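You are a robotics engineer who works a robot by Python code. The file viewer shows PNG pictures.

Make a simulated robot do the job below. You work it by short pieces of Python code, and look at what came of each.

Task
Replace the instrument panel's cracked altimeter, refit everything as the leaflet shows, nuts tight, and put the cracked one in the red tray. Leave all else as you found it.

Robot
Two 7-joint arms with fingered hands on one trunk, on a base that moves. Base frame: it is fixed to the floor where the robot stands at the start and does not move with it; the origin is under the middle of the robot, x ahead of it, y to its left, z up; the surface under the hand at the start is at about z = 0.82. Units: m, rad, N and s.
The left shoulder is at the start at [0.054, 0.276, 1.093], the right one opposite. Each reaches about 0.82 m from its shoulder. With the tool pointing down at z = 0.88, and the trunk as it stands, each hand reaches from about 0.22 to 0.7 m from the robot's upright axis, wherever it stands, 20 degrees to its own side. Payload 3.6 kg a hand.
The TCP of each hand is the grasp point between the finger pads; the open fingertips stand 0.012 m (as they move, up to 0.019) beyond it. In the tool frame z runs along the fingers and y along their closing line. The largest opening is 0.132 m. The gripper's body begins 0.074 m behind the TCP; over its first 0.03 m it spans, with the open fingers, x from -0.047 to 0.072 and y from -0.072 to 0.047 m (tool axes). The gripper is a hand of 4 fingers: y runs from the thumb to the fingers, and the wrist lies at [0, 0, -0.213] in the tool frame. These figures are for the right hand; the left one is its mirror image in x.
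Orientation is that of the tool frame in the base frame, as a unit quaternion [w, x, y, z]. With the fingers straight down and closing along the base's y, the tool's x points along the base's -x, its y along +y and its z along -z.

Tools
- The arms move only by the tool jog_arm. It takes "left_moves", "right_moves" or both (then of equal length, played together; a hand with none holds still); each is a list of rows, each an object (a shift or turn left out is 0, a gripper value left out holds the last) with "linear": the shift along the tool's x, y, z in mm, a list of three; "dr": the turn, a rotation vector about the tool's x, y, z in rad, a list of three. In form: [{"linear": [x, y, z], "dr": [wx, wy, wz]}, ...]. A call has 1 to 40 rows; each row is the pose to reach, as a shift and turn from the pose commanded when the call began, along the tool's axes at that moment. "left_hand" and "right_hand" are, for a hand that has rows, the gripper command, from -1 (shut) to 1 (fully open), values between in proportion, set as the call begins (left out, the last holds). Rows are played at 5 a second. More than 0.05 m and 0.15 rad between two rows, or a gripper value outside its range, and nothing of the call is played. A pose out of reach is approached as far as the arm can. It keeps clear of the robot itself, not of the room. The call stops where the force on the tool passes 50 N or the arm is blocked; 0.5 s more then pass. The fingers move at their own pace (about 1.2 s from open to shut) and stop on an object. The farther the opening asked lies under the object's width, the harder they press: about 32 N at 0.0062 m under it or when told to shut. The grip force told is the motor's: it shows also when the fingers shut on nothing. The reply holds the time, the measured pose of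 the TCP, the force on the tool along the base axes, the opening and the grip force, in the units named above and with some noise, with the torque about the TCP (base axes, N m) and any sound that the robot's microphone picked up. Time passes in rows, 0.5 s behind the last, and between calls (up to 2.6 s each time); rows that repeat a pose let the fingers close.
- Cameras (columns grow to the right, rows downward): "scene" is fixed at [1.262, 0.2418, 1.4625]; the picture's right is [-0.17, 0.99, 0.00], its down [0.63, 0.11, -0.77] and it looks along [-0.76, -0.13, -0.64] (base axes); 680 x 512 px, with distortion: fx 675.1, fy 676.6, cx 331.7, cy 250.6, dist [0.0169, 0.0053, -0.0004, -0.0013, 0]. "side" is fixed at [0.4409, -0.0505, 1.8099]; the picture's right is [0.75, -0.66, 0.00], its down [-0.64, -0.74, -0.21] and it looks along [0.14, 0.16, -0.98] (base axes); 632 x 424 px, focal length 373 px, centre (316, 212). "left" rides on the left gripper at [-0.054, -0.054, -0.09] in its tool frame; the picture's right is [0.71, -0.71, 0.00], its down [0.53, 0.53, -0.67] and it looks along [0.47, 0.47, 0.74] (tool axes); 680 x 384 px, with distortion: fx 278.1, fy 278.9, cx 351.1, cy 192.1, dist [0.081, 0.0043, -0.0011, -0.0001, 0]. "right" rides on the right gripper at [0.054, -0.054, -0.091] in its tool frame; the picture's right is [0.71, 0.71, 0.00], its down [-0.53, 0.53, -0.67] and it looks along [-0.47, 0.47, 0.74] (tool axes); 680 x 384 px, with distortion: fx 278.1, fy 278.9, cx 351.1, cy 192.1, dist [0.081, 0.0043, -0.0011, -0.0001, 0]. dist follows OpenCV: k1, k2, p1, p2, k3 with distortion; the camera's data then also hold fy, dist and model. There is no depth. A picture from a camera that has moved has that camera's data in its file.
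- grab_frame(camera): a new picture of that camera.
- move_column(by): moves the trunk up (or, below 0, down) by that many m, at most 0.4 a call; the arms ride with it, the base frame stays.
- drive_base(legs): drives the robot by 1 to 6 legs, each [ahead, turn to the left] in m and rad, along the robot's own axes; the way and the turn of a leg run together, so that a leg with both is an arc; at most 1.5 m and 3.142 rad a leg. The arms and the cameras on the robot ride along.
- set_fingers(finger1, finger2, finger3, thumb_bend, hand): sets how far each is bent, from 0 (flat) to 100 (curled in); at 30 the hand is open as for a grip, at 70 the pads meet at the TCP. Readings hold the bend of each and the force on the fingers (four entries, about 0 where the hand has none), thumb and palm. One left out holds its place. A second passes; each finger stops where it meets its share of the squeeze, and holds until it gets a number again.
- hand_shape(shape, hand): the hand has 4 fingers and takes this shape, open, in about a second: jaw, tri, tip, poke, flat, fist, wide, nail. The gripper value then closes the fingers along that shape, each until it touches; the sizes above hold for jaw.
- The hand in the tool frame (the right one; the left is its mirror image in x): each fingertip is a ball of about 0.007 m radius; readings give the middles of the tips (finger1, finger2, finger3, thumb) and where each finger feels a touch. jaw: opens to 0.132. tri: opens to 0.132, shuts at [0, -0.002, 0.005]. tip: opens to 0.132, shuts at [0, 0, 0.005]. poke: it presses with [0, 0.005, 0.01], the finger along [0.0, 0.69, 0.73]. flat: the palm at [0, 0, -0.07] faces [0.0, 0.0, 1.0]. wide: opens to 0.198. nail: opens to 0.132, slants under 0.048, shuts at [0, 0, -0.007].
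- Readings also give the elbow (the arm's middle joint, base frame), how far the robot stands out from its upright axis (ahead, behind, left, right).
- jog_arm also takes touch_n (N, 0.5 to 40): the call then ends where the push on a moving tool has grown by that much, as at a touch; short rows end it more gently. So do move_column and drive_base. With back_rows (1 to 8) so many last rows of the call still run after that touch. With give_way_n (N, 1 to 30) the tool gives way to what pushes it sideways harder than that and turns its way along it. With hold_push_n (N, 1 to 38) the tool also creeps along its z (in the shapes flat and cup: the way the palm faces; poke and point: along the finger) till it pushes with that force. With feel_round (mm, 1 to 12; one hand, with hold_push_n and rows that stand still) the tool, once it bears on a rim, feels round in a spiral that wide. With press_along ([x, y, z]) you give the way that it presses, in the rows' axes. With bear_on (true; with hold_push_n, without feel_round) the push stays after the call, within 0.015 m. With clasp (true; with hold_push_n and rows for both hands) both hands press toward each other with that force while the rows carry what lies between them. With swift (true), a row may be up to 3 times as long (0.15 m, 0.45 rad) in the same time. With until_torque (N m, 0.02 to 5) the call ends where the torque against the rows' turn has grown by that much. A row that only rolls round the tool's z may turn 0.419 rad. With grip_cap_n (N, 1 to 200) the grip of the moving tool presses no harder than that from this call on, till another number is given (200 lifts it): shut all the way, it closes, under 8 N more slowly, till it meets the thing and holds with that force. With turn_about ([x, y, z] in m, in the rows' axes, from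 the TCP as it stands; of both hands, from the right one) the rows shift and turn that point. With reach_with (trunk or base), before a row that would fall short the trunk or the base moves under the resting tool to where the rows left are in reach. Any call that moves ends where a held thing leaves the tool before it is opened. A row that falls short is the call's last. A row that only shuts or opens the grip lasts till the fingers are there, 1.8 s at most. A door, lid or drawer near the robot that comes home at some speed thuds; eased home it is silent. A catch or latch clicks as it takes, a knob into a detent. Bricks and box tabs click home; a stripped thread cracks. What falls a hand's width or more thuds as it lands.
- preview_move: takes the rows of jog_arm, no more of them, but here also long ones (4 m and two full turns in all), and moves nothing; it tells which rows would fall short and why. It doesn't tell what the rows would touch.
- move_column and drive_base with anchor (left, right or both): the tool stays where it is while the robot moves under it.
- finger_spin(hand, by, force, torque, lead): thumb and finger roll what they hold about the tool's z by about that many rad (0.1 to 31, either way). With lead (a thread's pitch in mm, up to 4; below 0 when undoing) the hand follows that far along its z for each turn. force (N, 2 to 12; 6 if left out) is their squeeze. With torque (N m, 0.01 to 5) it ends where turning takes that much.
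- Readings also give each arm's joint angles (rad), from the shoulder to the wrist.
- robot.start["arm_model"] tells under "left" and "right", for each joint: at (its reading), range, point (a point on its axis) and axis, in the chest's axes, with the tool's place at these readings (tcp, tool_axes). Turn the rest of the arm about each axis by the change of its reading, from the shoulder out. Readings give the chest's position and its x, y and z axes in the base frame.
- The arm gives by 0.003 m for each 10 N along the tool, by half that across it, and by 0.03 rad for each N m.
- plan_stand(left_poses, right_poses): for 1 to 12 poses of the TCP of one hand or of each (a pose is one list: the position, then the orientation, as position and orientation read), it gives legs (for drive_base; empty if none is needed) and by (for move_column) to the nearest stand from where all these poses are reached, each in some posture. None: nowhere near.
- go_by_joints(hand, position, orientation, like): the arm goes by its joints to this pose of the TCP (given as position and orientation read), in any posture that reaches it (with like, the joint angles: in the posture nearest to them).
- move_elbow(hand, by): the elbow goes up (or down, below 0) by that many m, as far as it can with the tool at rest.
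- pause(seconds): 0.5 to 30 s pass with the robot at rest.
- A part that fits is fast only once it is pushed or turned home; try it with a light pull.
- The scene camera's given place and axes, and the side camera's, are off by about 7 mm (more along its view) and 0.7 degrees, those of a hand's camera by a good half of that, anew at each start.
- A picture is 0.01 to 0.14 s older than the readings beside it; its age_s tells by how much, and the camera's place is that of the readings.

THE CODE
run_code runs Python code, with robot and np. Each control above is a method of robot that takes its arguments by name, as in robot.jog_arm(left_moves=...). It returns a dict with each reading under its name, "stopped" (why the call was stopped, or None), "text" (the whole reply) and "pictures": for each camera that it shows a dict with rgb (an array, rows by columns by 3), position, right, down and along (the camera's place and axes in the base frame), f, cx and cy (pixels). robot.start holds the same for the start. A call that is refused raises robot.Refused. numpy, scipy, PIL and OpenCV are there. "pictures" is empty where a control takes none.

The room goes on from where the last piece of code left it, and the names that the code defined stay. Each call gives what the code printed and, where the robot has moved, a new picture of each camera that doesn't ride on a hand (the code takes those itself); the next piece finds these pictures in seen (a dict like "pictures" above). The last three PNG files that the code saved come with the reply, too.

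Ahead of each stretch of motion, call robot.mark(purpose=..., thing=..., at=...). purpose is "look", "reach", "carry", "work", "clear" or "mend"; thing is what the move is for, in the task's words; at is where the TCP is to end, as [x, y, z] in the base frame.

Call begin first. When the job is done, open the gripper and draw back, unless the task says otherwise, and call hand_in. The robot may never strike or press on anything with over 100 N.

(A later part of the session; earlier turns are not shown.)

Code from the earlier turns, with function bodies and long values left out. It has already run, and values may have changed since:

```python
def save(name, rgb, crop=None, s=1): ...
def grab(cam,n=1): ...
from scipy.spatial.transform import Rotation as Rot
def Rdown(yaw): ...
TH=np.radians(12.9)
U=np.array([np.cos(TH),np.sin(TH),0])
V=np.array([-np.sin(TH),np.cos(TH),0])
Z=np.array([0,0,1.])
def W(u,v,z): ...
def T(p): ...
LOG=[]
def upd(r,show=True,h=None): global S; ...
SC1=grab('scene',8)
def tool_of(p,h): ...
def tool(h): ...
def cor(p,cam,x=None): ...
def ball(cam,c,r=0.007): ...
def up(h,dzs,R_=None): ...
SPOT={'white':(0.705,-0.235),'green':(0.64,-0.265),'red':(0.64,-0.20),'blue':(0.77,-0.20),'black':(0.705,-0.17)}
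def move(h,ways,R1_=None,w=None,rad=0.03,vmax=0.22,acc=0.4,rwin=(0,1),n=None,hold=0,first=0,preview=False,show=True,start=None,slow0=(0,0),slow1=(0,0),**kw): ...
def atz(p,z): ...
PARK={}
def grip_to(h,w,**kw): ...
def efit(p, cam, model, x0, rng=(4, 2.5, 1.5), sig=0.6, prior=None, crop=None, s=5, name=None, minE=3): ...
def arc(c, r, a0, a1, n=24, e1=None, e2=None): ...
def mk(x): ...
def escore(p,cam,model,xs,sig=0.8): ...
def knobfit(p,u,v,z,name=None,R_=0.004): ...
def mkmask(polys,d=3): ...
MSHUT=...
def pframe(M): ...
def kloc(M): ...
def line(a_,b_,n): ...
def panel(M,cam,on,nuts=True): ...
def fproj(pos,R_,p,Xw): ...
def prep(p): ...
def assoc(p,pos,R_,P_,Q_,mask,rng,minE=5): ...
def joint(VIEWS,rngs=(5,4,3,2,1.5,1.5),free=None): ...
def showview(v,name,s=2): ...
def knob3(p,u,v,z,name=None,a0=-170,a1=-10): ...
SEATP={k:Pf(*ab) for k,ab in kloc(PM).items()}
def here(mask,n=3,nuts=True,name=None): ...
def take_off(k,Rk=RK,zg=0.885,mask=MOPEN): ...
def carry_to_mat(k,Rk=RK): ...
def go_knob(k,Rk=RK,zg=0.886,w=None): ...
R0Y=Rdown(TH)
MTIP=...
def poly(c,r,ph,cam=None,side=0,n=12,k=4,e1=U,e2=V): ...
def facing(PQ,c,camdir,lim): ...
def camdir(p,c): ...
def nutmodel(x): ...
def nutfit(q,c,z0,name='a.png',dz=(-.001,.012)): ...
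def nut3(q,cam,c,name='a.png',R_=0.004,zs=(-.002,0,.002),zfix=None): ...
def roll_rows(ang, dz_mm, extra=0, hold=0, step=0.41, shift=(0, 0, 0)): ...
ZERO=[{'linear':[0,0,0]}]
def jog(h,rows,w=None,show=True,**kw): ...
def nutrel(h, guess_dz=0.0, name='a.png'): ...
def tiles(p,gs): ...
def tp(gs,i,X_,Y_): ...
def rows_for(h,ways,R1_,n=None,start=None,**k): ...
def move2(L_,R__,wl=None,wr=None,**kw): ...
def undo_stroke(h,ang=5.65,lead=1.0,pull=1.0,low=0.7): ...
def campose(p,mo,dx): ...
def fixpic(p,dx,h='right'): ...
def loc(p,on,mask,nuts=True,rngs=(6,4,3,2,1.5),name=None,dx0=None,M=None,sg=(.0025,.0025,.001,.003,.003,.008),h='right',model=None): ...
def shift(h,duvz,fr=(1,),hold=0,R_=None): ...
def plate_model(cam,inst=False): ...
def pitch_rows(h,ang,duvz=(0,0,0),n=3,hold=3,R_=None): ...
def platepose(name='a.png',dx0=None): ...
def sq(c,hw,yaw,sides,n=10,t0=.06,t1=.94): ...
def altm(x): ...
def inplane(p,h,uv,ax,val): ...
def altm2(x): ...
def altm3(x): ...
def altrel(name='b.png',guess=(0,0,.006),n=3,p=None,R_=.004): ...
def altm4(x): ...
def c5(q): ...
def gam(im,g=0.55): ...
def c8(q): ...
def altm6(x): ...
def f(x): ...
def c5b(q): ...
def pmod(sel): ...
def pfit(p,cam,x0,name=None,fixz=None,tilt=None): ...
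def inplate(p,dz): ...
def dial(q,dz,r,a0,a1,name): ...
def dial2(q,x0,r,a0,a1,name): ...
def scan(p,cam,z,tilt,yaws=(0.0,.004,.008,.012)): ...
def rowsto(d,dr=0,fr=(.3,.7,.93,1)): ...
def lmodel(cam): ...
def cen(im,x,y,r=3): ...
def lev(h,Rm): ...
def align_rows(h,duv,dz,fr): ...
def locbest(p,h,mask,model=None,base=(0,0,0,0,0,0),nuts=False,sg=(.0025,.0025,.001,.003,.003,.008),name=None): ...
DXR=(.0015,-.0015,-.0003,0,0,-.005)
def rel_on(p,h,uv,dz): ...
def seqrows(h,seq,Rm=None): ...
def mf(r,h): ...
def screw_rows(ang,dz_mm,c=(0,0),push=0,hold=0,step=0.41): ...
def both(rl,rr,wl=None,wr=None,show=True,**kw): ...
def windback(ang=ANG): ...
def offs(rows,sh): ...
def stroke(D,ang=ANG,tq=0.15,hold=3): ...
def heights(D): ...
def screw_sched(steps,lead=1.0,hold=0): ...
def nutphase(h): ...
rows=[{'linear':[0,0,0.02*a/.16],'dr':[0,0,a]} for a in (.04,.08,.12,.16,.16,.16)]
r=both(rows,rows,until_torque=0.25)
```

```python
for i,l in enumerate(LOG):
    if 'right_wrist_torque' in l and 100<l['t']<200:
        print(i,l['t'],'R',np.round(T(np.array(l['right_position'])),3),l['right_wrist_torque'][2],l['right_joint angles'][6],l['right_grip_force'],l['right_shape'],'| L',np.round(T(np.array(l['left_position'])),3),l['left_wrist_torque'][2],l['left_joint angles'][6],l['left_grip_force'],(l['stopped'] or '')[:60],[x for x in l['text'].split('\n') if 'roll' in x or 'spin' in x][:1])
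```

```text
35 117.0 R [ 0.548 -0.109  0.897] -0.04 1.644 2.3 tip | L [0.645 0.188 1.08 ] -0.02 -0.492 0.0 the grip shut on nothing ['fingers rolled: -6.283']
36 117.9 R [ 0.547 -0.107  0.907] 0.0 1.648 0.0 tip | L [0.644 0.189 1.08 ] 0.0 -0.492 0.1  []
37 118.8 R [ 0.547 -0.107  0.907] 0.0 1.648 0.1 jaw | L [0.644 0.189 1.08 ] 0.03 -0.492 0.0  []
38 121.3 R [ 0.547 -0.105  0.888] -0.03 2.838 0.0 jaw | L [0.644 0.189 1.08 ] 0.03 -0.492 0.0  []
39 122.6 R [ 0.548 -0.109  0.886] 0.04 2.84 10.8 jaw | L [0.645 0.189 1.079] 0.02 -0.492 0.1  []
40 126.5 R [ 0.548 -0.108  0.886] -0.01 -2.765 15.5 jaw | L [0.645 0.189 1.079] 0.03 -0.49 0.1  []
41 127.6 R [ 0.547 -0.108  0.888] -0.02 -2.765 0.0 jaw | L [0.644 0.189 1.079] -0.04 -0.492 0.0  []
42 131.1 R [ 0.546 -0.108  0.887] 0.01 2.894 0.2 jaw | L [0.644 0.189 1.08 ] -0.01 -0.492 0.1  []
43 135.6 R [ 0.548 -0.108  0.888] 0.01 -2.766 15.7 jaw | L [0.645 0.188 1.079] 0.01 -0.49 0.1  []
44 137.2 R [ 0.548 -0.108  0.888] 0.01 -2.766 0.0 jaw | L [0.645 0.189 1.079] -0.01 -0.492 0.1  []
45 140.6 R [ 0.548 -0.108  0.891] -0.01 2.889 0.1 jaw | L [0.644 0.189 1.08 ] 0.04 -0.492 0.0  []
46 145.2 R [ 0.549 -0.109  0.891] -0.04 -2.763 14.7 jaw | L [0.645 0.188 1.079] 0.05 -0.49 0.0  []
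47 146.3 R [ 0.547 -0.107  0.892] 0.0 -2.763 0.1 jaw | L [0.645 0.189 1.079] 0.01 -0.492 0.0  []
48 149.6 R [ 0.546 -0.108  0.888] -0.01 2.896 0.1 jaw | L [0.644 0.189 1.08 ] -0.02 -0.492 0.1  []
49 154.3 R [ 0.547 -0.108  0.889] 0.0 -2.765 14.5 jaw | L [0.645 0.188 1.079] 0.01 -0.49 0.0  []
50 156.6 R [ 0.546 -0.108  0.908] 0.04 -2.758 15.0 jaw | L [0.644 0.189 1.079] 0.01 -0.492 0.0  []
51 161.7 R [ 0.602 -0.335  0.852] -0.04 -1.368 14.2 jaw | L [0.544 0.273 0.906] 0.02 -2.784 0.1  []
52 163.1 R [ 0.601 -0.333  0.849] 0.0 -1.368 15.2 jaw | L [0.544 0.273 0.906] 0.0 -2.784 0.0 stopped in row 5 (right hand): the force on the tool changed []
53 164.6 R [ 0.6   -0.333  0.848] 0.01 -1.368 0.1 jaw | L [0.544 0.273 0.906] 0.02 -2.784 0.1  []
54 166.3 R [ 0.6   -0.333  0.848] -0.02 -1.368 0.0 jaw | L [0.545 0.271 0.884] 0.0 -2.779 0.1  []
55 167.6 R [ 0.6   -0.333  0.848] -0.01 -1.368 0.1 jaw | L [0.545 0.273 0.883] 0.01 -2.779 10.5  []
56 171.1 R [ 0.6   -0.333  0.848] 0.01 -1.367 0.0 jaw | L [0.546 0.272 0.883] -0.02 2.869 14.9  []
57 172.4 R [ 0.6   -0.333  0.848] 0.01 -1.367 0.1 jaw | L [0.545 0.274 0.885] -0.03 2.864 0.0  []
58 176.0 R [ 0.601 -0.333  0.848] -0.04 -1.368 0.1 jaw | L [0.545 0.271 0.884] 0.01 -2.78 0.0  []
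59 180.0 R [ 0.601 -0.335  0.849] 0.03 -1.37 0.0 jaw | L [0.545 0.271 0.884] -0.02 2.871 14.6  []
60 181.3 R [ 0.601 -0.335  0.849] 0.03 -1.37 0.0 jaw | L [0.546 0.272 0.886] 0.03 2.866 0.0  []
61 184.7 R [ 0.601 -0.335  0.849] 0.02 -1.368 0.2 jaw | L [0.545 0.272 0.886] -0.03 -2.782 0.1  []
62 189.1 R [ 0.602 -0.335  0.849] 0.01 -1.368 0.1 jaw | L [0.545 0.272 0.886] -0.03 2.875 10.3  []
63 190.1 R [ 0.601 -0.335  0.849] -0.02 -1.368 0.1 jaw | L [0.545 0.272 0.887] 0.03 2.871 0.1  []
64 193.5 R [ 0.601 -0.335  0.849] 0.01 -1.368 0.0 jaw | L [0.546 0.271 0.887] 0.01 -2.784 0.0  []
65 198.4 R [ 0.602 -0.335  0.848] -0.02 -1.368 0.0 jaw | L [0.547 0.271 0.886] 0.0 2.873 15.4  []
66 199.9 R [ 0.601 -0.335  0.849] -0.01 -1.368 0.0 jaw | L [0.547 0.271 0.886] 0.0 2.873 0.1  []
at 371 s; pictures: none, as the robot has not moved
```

```python
for i in list(range(29,36))+[55,56]:
    l=LOG[i]; print(i,l['t'],l['stopped'],l.get('right_wrist_torque'),l.get('left_wrist_torque'),l.get('right_joint angles',[0]*7)[6],l.get('right_grip_force'),[x for x in l['text'].split('\n') if not x.startswith(('left_','right_','t:','chest','robot x','stands','trunk','left joints','right joints'))])
pr=grab('right',5); st,q=locbest(pr,'right',MSHUT,base=DXR,name='c.png'); xr=nut3(q,'right',st[0]+Z*.002,name='b.png',R_=.002)
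s=grab('scene',10)
print([cen(s['rgb'],x,y) for x,y in ((258,241),(534,230))])
save('a.png',np.vstack([np.hstack([x['rgb'][222:262,238:278],x['rgb'][212:252,514:554]]) for x in (s,SC1)]),crop=(0,0,80,80),s=14)
```

```text
29 58.1 stopped in row 7 (right hand): the force on the tool changed by as much as was asked; the commanded pose now lies on the row's line, as far along as the tool got [-0.03, 0.01, 0.01] [-0.02, -0.01, -0.01] -0.559 32.0 ["stopped in row 7 (right hand): the force on the tool changed by as much as was asked; the commanded pose now lies on the row's line, as far along as the tool got"]
30 59.4 None [-0.02, -0.02, 0.03] [0.0, 0.0, 0.0] -0.559 0.2 []
31 63.4 None [0.0, 0.05, 0.03] [0.0, 0.01, 0.0] -1.037 0.0 []
32 65.0 None [0.03, -0.04, 0.04] [-0.01, -0.02, 0.03] -1.04 32.0 []
33 65.9 None [0.03, 0.0, 0.01] [0.01, 0.04, 0.01] -1.155 32.2 []
34 66.2 None [-0.02, -0.01, -0.03] [-0.01, 0.02, 0.02] -1.155 32.0 []
35 117.0 the grip shut on nothing [0.02, -0.04, -0.04] [0.01, 0.01, -0.02] 1.644 2.3 ['fingers rolled: -6.283', 'strokes: 5', 'stopped: the grip shut on nothing']
55 167.6 None [0.01, -0.01, -0.01] [-0.03, 0.01, 0.01] -1.368 0.1 []
56 171.1 None [0.0, 0.03, 0.01] [-0.02, 0.05, -0.02] -1.367 0.0 []
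  located right [ 546.6264 -109.8417  882.4085] zaxis [ 0.0072 -0.0031 -1.    ] dx [ 0.5414  0.0529 -0.8268  3.0573 -2.5763 -0.6758] 99 0.13
  nut [ 546.6513 -109.165   884.2641] phase -0.016 0.18
[array([257.8045, 240.8779]), array([533.4761, 229.9756])]
at 371 s; pictures: c.png, b.png, a.png
```

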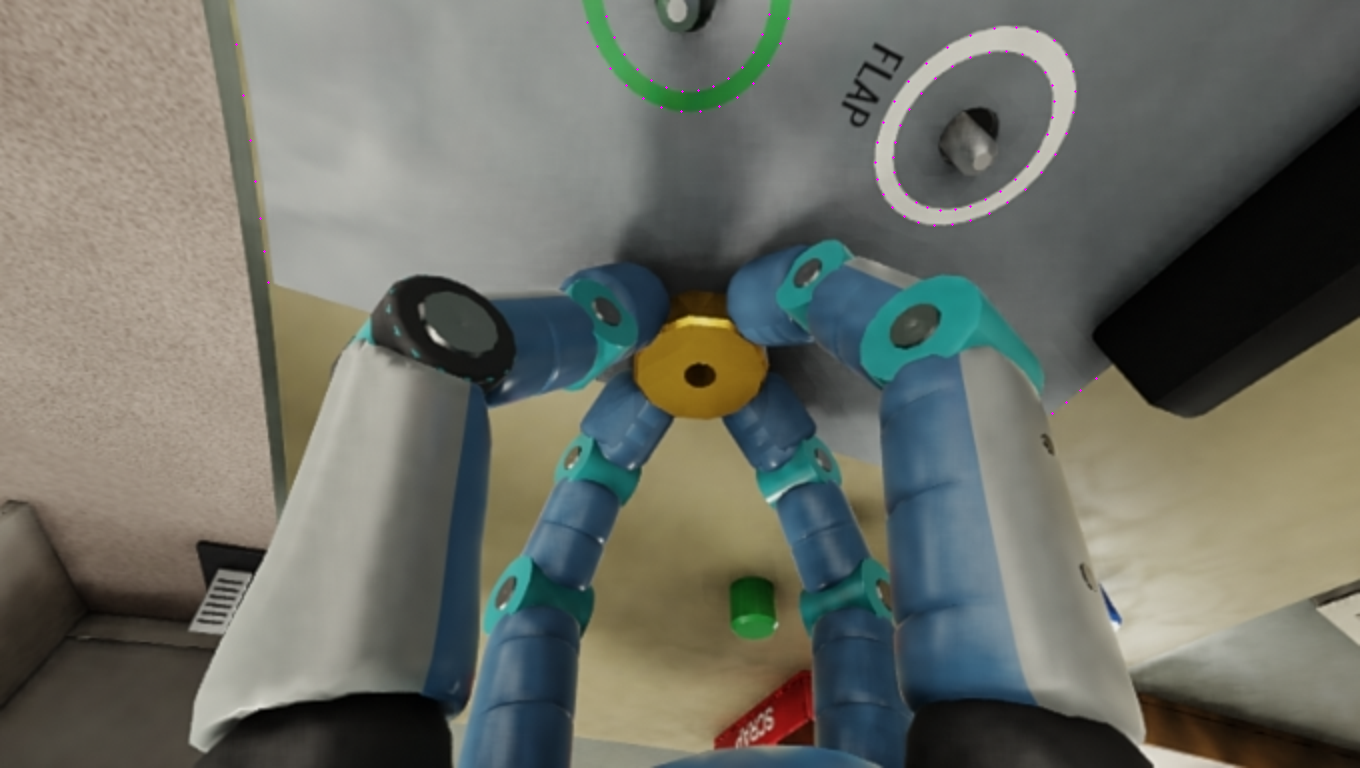

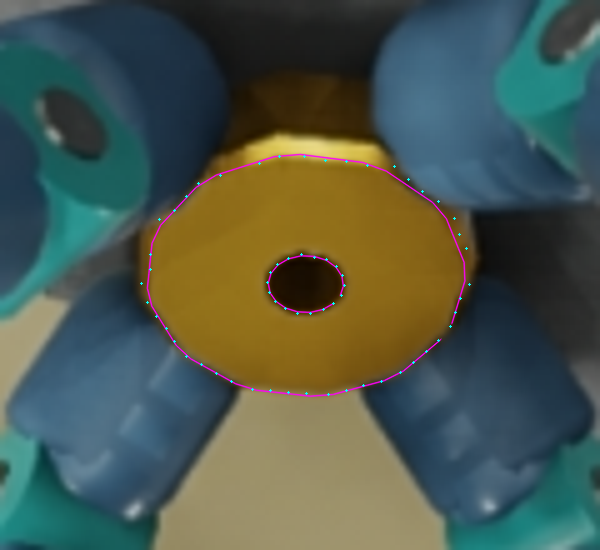

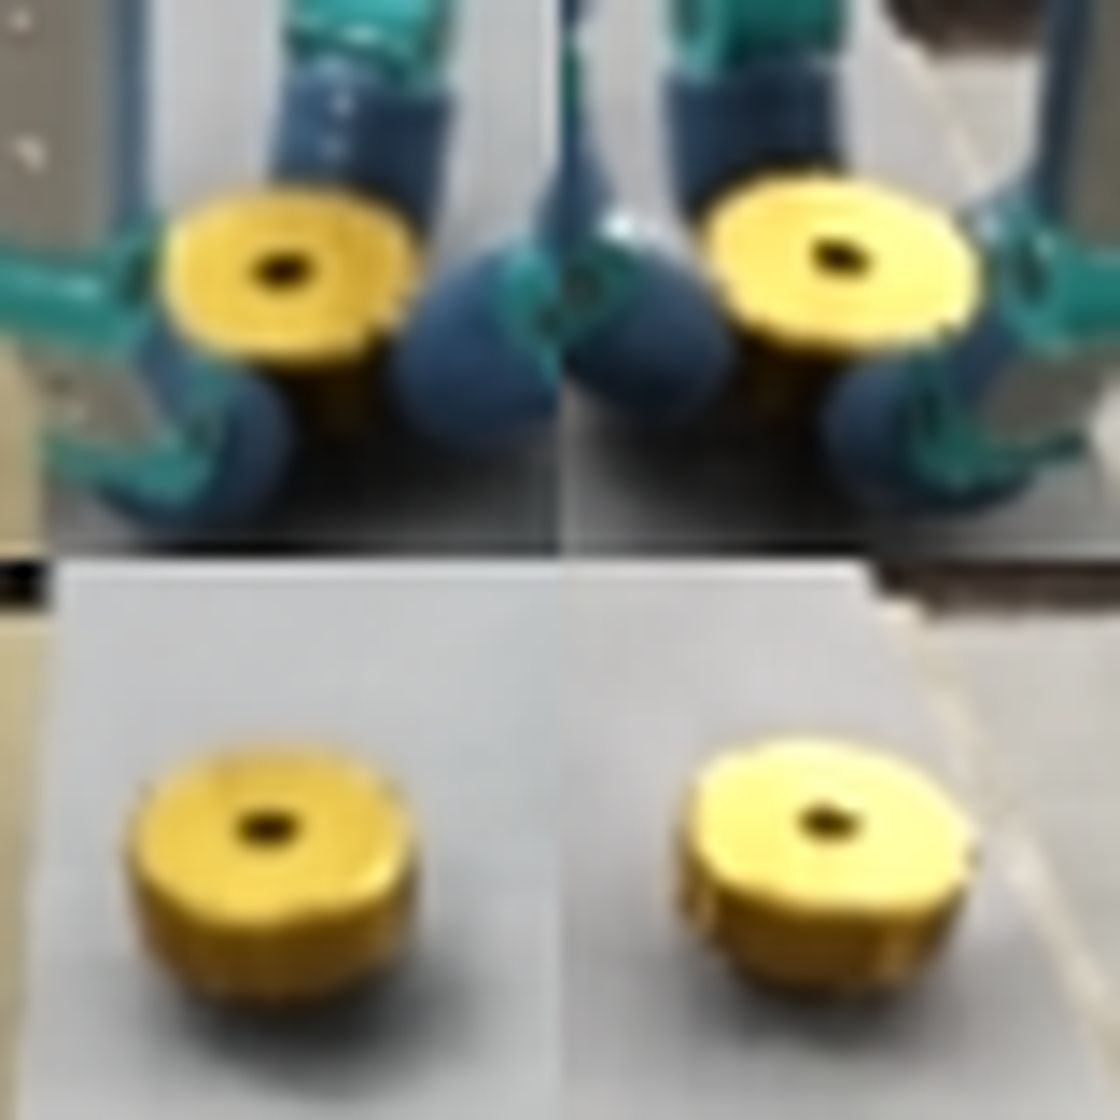

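```python
print(SPOT)
robot.mark(purpose='clear',thing='both nuts',at=[float(x) for x in W(0.547,-0.108,0.925)])
r=both(ZERO,ZERO,0.040,0.040)
D={h:nutrel(h,guess_dz=.0018,name='a.png' if h=='left' else 'b.png')[0] for h in ('left','right')}; print(D)
Ls=([W(0.545,0.273,0.94),W(0.50,0.33,1.0)],None,dict(rad=0.04,slow0=(0.012,0.06)))
Rs=([W(0.5465,-0.109,0.93),W(0.708,-0.159,0.93),W(0.708,-0.159,0.895)],R0Y,dict(rad=0.025,slow0=(0.012,0.06),rwin=(0.1,1.0),wmax=0.73))
n=max(len(rows_for('left',*Ls[:2],**Ls[2])),len(rows_for('right',*Rs[:2],**Rs[2])))
print(n,robot.preview_move(left_moves=rows_for('left',*Ls[:2],n=n,**Ls[2]),right_moves=rows_for('right',*Rs[:2],n=n,**Rs[2]))['text'])
```

```text
{'white': (0.705, -0.235), 'green': (0.64, -0.265), 'red': (0.64, -0.2), 'blue': (0.77, -0.2), 'black': (0.71, -0.16), 'nutR': (0.6, -0.335), 'nutL': (0.55, 0.368)}
  left t 372.8 uvz [545.  273.2 882.8] F [-0.6, -0.7, -0.5] meanF [-0.03 -0.18  0.13] M [-0.01, 0.01, 0.02] w 0.0383 gf 0.0 q7 -1.888
  right t 372.8 uvz [ 546.1 -109.1  883.2] F [0.1, -0.6, -0.1] meanF [ 0.42 -0.23  0.13] M [-0.01, 0.0, 0.01] w 0.0407 gf 0.2 q7 2.009
  stopped: None []
  nut [547.2957 272.8527 885.5066] phase 0.458 0.18
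  nut [ 545.7341 -107.7682  885.8322] phase 0.479 0.22
{'left': array([ 0.6554,  0.4196, -0.6013]), 'right': array([ 0.6683, -0.0974, -2.15  ])}
19 every row is in reach
left fingertips at the last pose, as now bent (base frame): [[0.421, 0.409, 0.993], [0.437, 0.443, 0.993], [0.403, 0.458, 0.993], [0.388, 0.425, 0.992]]
right fingertips at the last pose, as now bent (base frame): [[0.702, -0.002, 0.89], [0.721, 0.03, 0.89], [0.754, 0.01, 0.889], [0.734, -0.023, 0.89]]
at 373 s; pictures: scene, side, a.png, b.png
```

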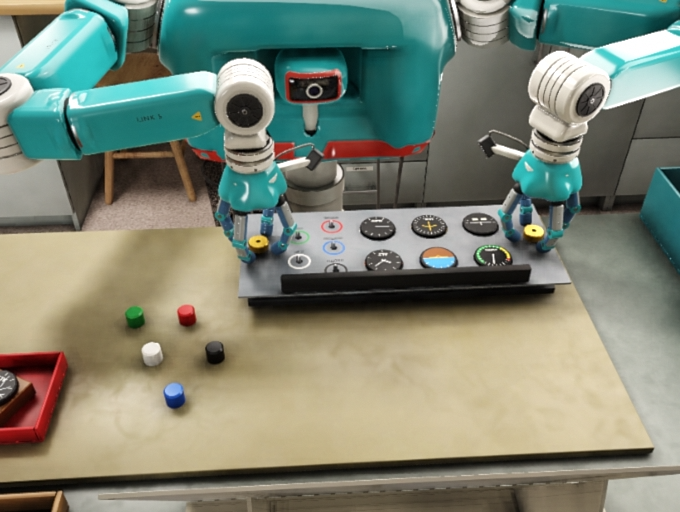

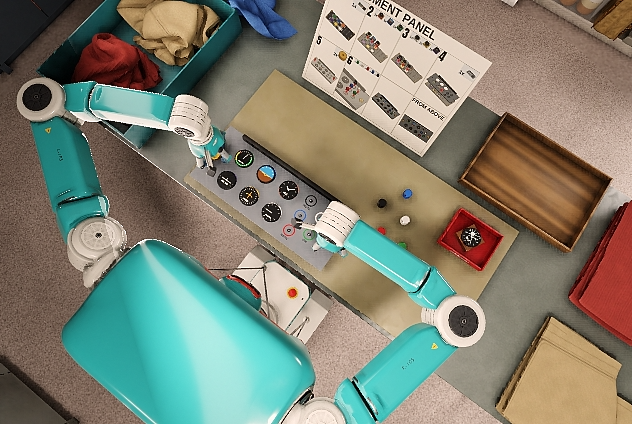

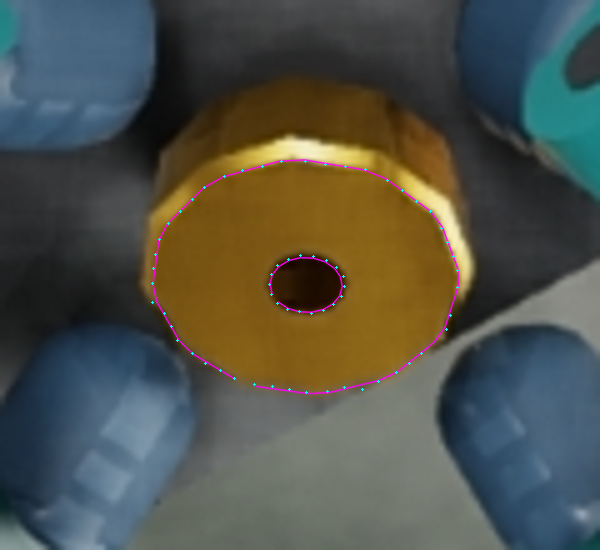

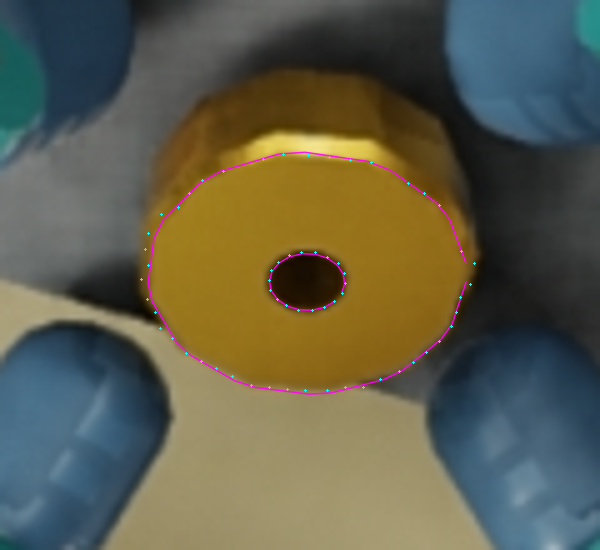

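```python
robot.mark(purpose='reach',thing='black knob',at=[float(x) for x in W(0.708,-0.159,0.849)])
r=move2(Ls,Rs)
r=upd(robot.hand_shape(shape='tip',hand='right'),True,'right'); print(r['right_fingertips'])
p=grab('right',4); pt,Rt=tool_of(p,'right'); print(T(pt))
x,e=knob3(p,0.708,-0.159,0.8537,name='b.png',a0=-210,a1=-60)[:2]; print(x,e)
save('a.png',p['rgb'])
```

```text
t=376.9 stop=None uvz=[0.4987 0.331  0.999 ] rot=[-0.003  0.008 -1.441] F=[0.4, 0.4, 0.0] M=[-0.01, -0.03, 0.0] w=0.0385 gf=0.1 ff=[0.0, 0.0, 0.0, 0.1, 0.1, 0.0] ["left joints allow a turn about the tool's z of: [0.873, -5.061]", "right joints allow a turn about the tool's z of: [3.665, -2.443]"]
t=376.9 stop=None uvz=[ 0.7092 -0.1589  0.8946] rot=[ 0.002  0.    -0.003] F=[0.5, -0.4, 0.7] M=[0.01, 0.04, -0.01] w=0.041 gf=0.0 ff=[0.1, 0.1, 0.1, 0.1, 0.0, 0.0] ["left joints allow a turn about the tool's z of: [0.873, -5.061]", "right joints allow a turn about the tool's z of: [3.665, -2.443]"]
t=377.8 stop=None uvz=[ 0.709  -0.159   0.8949] rot=[ 0.002 -0.004 -0.005] F=[0.3, -0.2, -0.5] M=[0.0, -0.01, 0.01] w=0.1243 gf=0.0 ff=[0.0, 0.0, 0.0, 0.0, 0.1, 0.1] []
[[0.0938, 0.0001, -0.0065], [0.0001, 0.0707, 0.0063], [-0.0882, -0.0004, -0.0027], [-0.0003, -0.0718, 0.0047]]
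[ 0.71   -0.1589  0.8955]
[ 0.7077 -0.1581  0.855 ] 0.17678622746332415
at 378 s; pictures: scene, side, b.png, a.png
```

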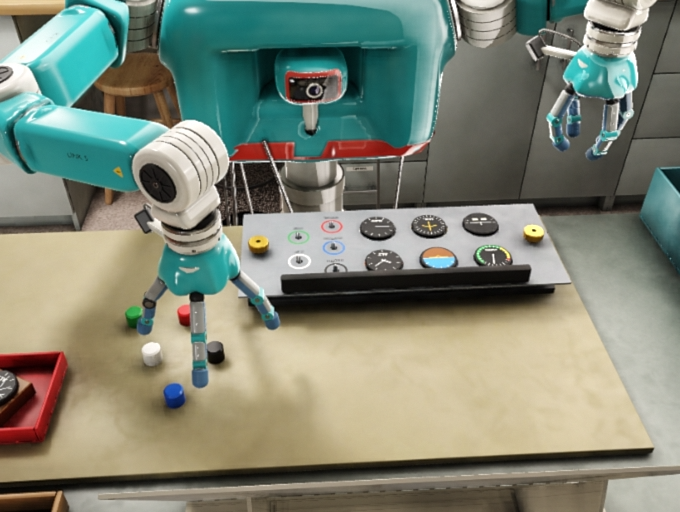

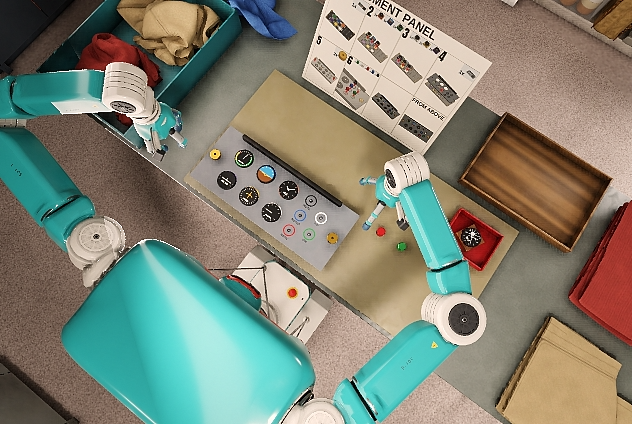

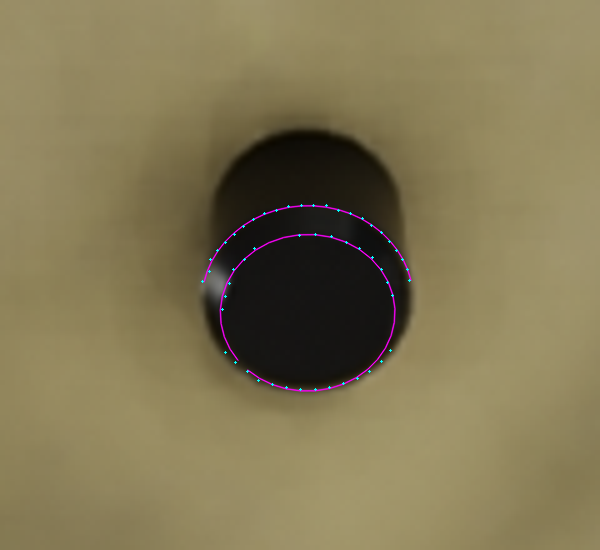

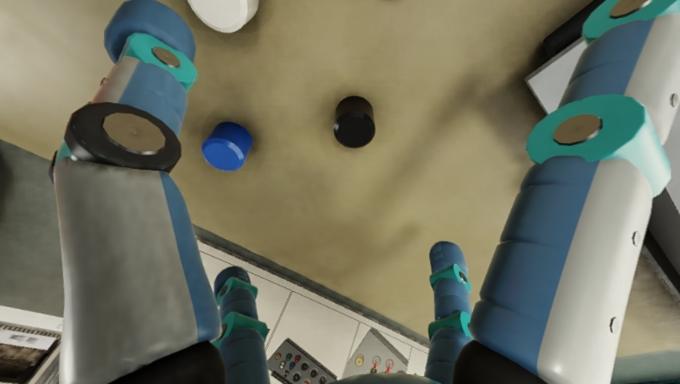

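```python
def knobrel(dz,yaw,name='b.png',R_=.003,p=None):
    p=p or grab('right',4); pt,Rt=tool_of(p,'right'); t_=T(pt); az=-135+yaw
    def m(x):
        c=W(*x); return [arc(c,.009,0,350,36),arc(c-Z*.002,.011,az-38,az+38,14)]
    xs=[(t_[0]+i,t_[1]+j,t_[2]+dz) for i in np.arange(-R_,R_+1e-6,.0004) for j in np.arange(-R_,R_+1e-6,.0004)]
    x0=xs[int(np.argmax(escore(p,'right',m,xs)))]
    x,e=efit(p,'right',m,x0,rng=(2,1.5),name=name,prior=lambda x:[(x[2]-t_[2]-dz)*700])[:2]; d=(x-t_)*1000; print('  knob',x*1000,'rel',d,round(e,2)); return d,p
r=move('right',[W(0.708,-0.1578,0.875),W(0.708,-0.1578,0.850)],R0Y,w=0.036,vmax=0.06,start=(pt,Rt),hold=1)
d,p=knobrel(.0045,0); print(r['right_fingertips']); save('a.png',p['rgb'])
```

```text
t=379.6 stop=None uvz=[ 0.7072 -0.1568  0.8488] rot=[0.002 0.    0.007] F=[0.6, 0.1, 0.2] M=[-0.04, 0.01, 0.03] w=0.0411 gf=6.9 ff=[0.1, 0.1, 0.0, 0.0, 0.0, 0.1] ["right joints allow a turn about the tool's z of: [3.665, -2.443]"]
right true uvz [ 0.7082 -0.1581  0.8499] rot [ 0.0043 -0.0012  0.0059]
  knob [ 708.702  -158.5952  852.5478] rel [ 0.4862 -0.4703  2.6202] 0.15
[[0.0966, 0.0001, -0.0095], [0.0001, 0.0258, 0.0058], [-0.0959, -0.0003, -0.0092], [0.0002, -0.0301, 0.005]]
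at 380 s; pictures: scene, side, b.png, a.png
```

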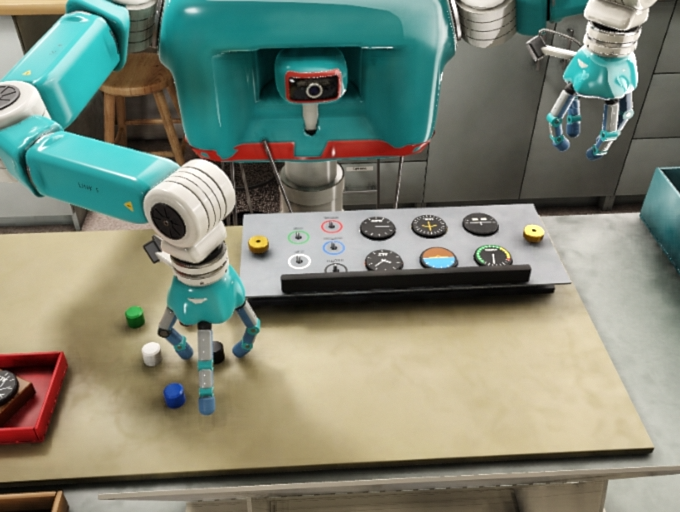

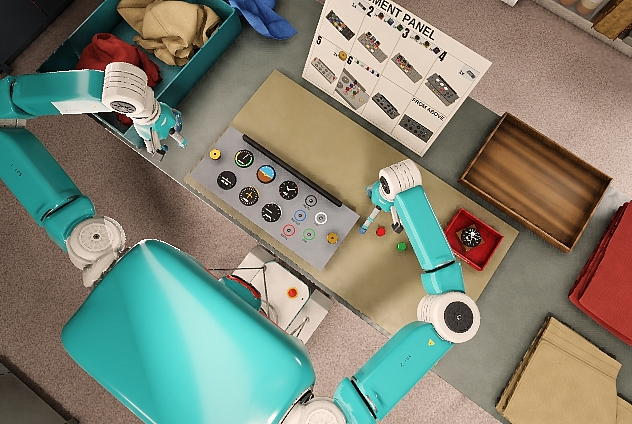

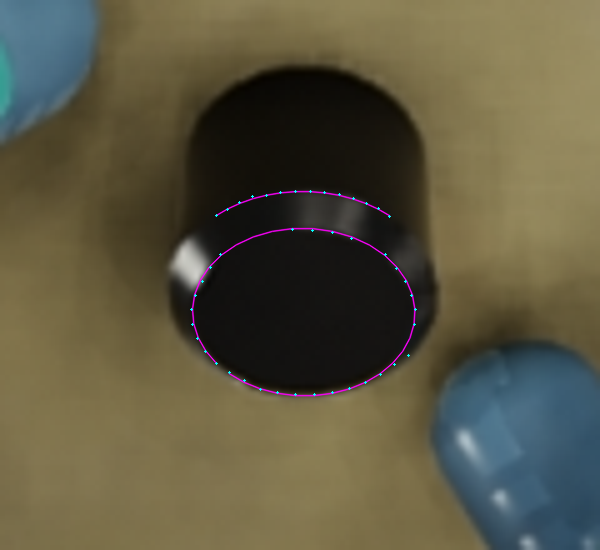

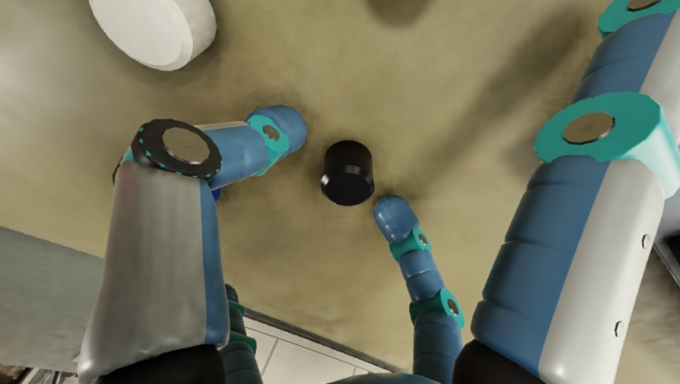

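```python
r=jog('right',shift('right',(0.2,-0.7,-1.2),hold=4),w=0.0,grip_cap_n=200)
print(r['right_fingertips'],r.get('right_touch'))
d,p=knobrel(.0042,0,name='a.png')
assert r['right_grip_force']>15 and 0.015<r['right_grip_width']<0.024
SK={k:np.array(v[:2]) for k,v in SEATP.items()}; print(SEATP)
```

```text
t=381.1 stop=None uvz=[ 0.7073 -0.1581  0.848 ] rot=[ 0.002 -0.002  0.007] F=[0.1, 0.5, 0.4] M=[0.02, 0.01, 0.02] w=0.0185 gf=14.8 ff=[0.0, 26.2, 0.0, 0.0, 26.2, 0.0] ["right joints allow a turn about the tool's z of: [3.665, -2.443]"]
   q7 -0.553 meanF [0.11, 0.2, 0.2]
[[0.0877, 0.0, -0.0023], [-0.0004, 0.0116, 0.0033], [-0.0864, 0.0001, -0.001], [-0.0002, -0.0168, 0.0037]] [None, [0.001, 0.0073, 0.0044], None, [0.0016, -0.0128, 0.0043]]
  knob [ 706.2899 -162.356   854.3943] rel [-0.7961 -2.6335  6.237 ] 0.18
Traceback (most recent call last):
  File "code128", line 4, in <module>
    assert r['right_grip_force']>15 and 0.015<r['right_grip_width']<0.024
           ^^^^^^^^^^^^^^^^^^^^^^^^^^^^^^^^^^^^^^^^^^^^^^^^^^^^^^^^^^^^^^
AssertionError
at 381 s; pictures: scene, side, a.png
```

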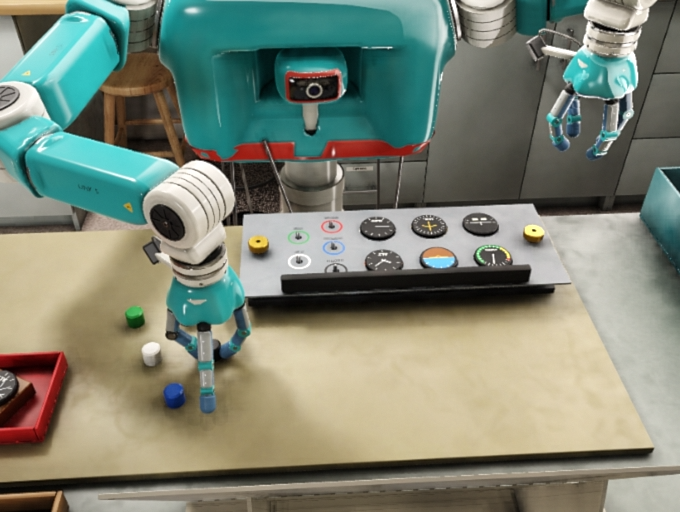

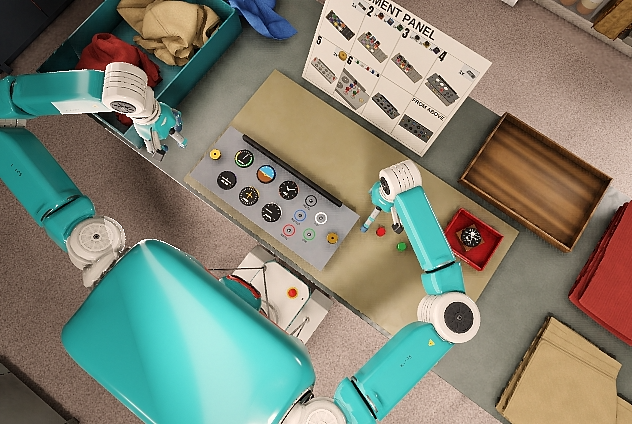

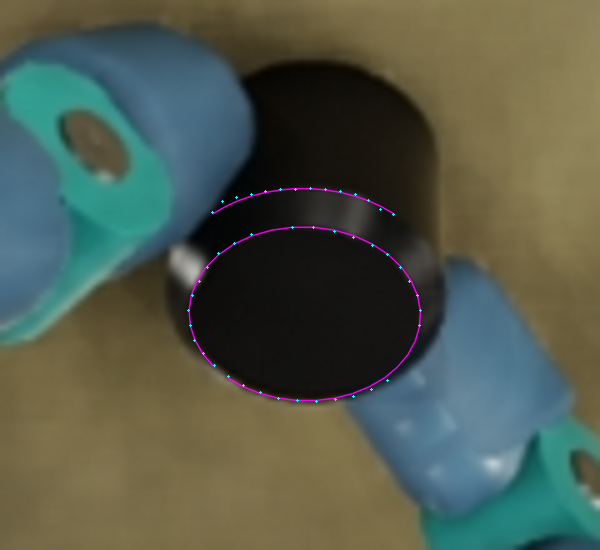

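```python
def knobmodel(p,bot=(-40,70),sides=(1,),H=.020,rb=.011):
    cam=np.array(cor(p,'right')['position'])
    def m(x):
        c=W(*x[:3]); Rr=Rot.from_rotvec(W(x[3],x[4],0)); e1,e2,ax=Rr.apply(U),Rr.apply(V),Rr.apply(Z); d=cam-c; az=np.degrees(np.arctan2(d@e2,d@e1))
        o=[arc(c,.009,0,350,36,e1,e2),arc(c-ax*.002,.011,az-38,az+38,14,e1,e2),arc(c-ax*H,rb,az+bot[0],az+bot[1],20,e1,e2)]
        th=np.degrees(np.arccos(.011/np.hypot(d@e1,d@e2)))
        for sg in sides:
            a=np.radians(az+sg*th); q=c+.011*(e1*np.cos(a)+e2*np.sin(a)); o.append(line(q-ax*.003,q-ax*(H-.002),10))
        return o
    return m
def knobpose(p,rel0,name='a.png',tilt0=(0,0),**k):
    pt,Rt=tool_of(p,'right'); t_=T(pt)
    x,e=efit(p,'right',knobmodel(p,**k),np.r_[t_+np.array(rel0)/1000,tilt0],rng=(3,2,1.5,1.2),name=name,minE=2)
    ax=Rot.from_rotvec(W(x[3],x[4],0)).apply(Z); b=T(W(*x[:3])-ax*.02)
    print('  knob top rel',(x[:3]-t_)*1000,'tilt',x[3:],'bottom rel',(b-t_)*1000,round(e,2)); return x,(b-t_)*1000
pk=grab('right',8)
knobpose(pk,(-.8,-2.6,6.2),bot=(-75,30),sides=(-1,),tilt0=(.05,0))
print({k:type(v) for k,v in PARK.items()})
for k in ('black','red'):
    try:
        pp=PARK[k] if isinstance(PARK[k],dict) else PARK[k][0]
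        yaw=np.degrees(Rot.from_matrix(tool_of(pp,'right')[1]@Rdown(TH).T).as_rotvec()[2]); d,_=knobrel(.004,yaw,p=pp,name=None)
        knobpose(pp,d,bot=(-30,30),sides=(1,-1) if k=='black' else (),name='b.png' if k=='black' else 'c.png')
    except Exception as ex: print(k,ex)
```

```text
knob top rel [-0.7573 -2.5566  6.1896] tilt [0.0234 0.0085] bottom rel [ -0.9282  -2.0896 -13.8042] 0.09
{'white': <class 'dict'>, 'green': <class 'dict'>, 'red': <class 'dict'>, 'blue': <class 'dict'>, 'black': <class 'dict'>, 'nutR': <class 'dict'>, 'nutL': <class 'dict'>}
  knob [ 708.1478 -157.7657  852.2732] rel [-1.0503  1.3635  5.0804] 0.16
  knob top rel [-0.9463  1.4333  4.9381] tilt [-0.0085 -0.0127] bottom rel [ -0.6925   1.2636 -15.0596] 0.15
  knob [ 642.3103 -198.8959  852.5995] rel [0.6608 0.2929 2.4119] 0.09
  knob top rel [0.6839 0.4599 2.2139] tilt [ 0.0001 -0.0053] bottom rel [  0.79     0.4621 -17.7858] 0.07
at 381 s; pictures: a.png, b.png, c.png
```

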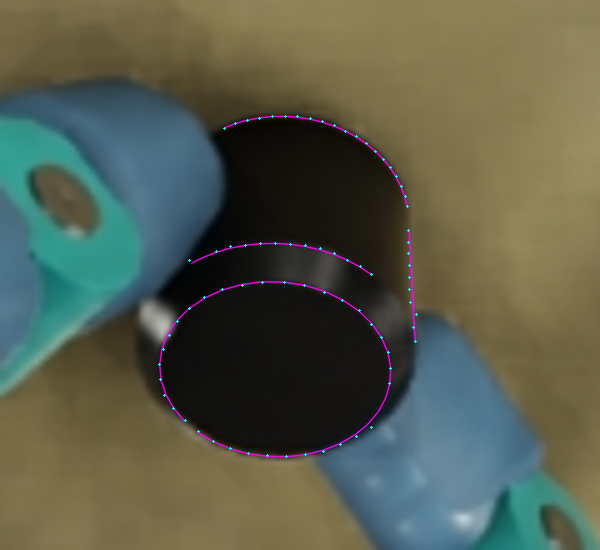

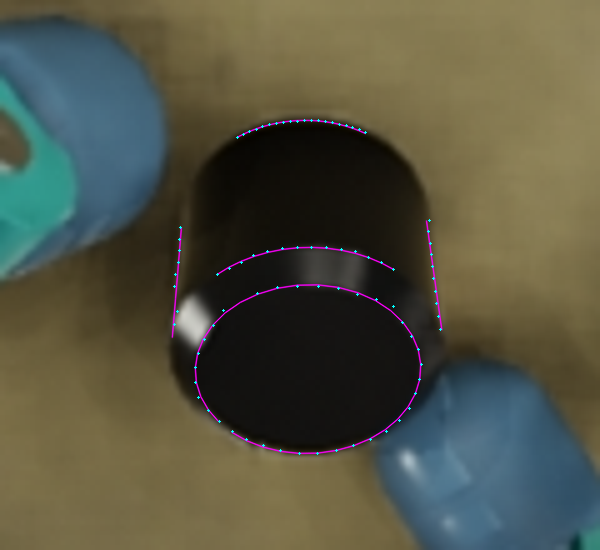

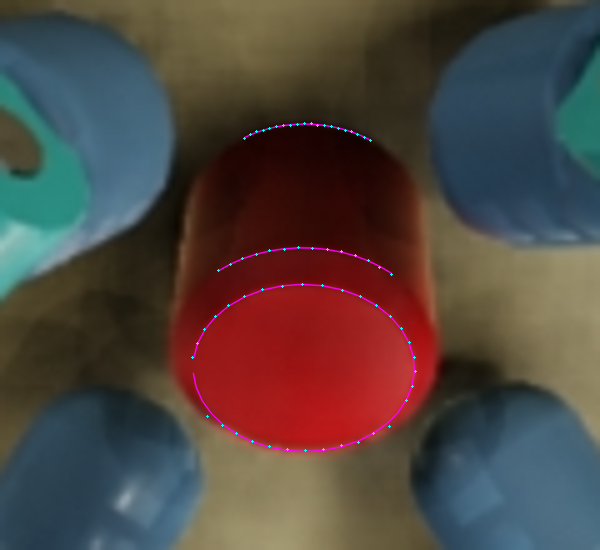

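```python
robot.mark(purpose='carry',thing='black knob onto its shaft',at=[float(x) for x in W(0.5944,-0.003,0.8835)])
p0=T(tool('right')[0])
RKB=Rot.from_rotvec(W(-0.015,0,0)).as_matrix()@R0Y
r=move('right',[W(p0[0],p0[1],0.932),W(0.5944,-0.003,0.932),W(0.5944,-0.003,0.914)],RKB,rad=0.03,slow0=(0.008,0.06),slow1=(0.01,0.05),hold=1)
pk=grab('right',6); save('c.png',pk['rgb'],crop=(0,0,680,384),s=2)
st,q=locbest(pk,'right',MTIP,base=(.001,-.002,0,0,0,-.004),name='b.png')
x,b=knobpose(q,(-.8,-2.6,6.2),bot=(-75,30),sides=(-1,),tilt0=(.01,0))
```

```text
t=383.4 stop=None uvz=[ 0.5951 -0.0015  0.9142] rot=[-0.019 -0.006  0.007] F=[-0.4, 0.5, -0.3] M=[-0.02, 0.01, -0.01] w=0.0176 gf=14.1 ff=[0.0, 13.6, 0.0, 0.0, 13.4, 0.0] ["right joints allow a turn about the tool's z of: [3.142, -2.793]"]
right true uvz [ 0.5946 -0.0018  0.9142] rot [-0.0174 -0.0062  0.0072]
  located right [592.9372  -3.2306 913.8706] zaxis [ 0.005  -0.0165 -0.9999] dx [-2.1831 -1.281  -0.6173  1.8304 -2.9085 -4.9564] 154 0.12
  knob top rel [-0.5866 -2.1465  5.393 ] tilt [-0.0099 -0.0073] bottom rel [ -0.4415  -2.3444 -14.6055] 0.17
at 383 s; pictures: scene, side, c.png, b.png, a.png
```

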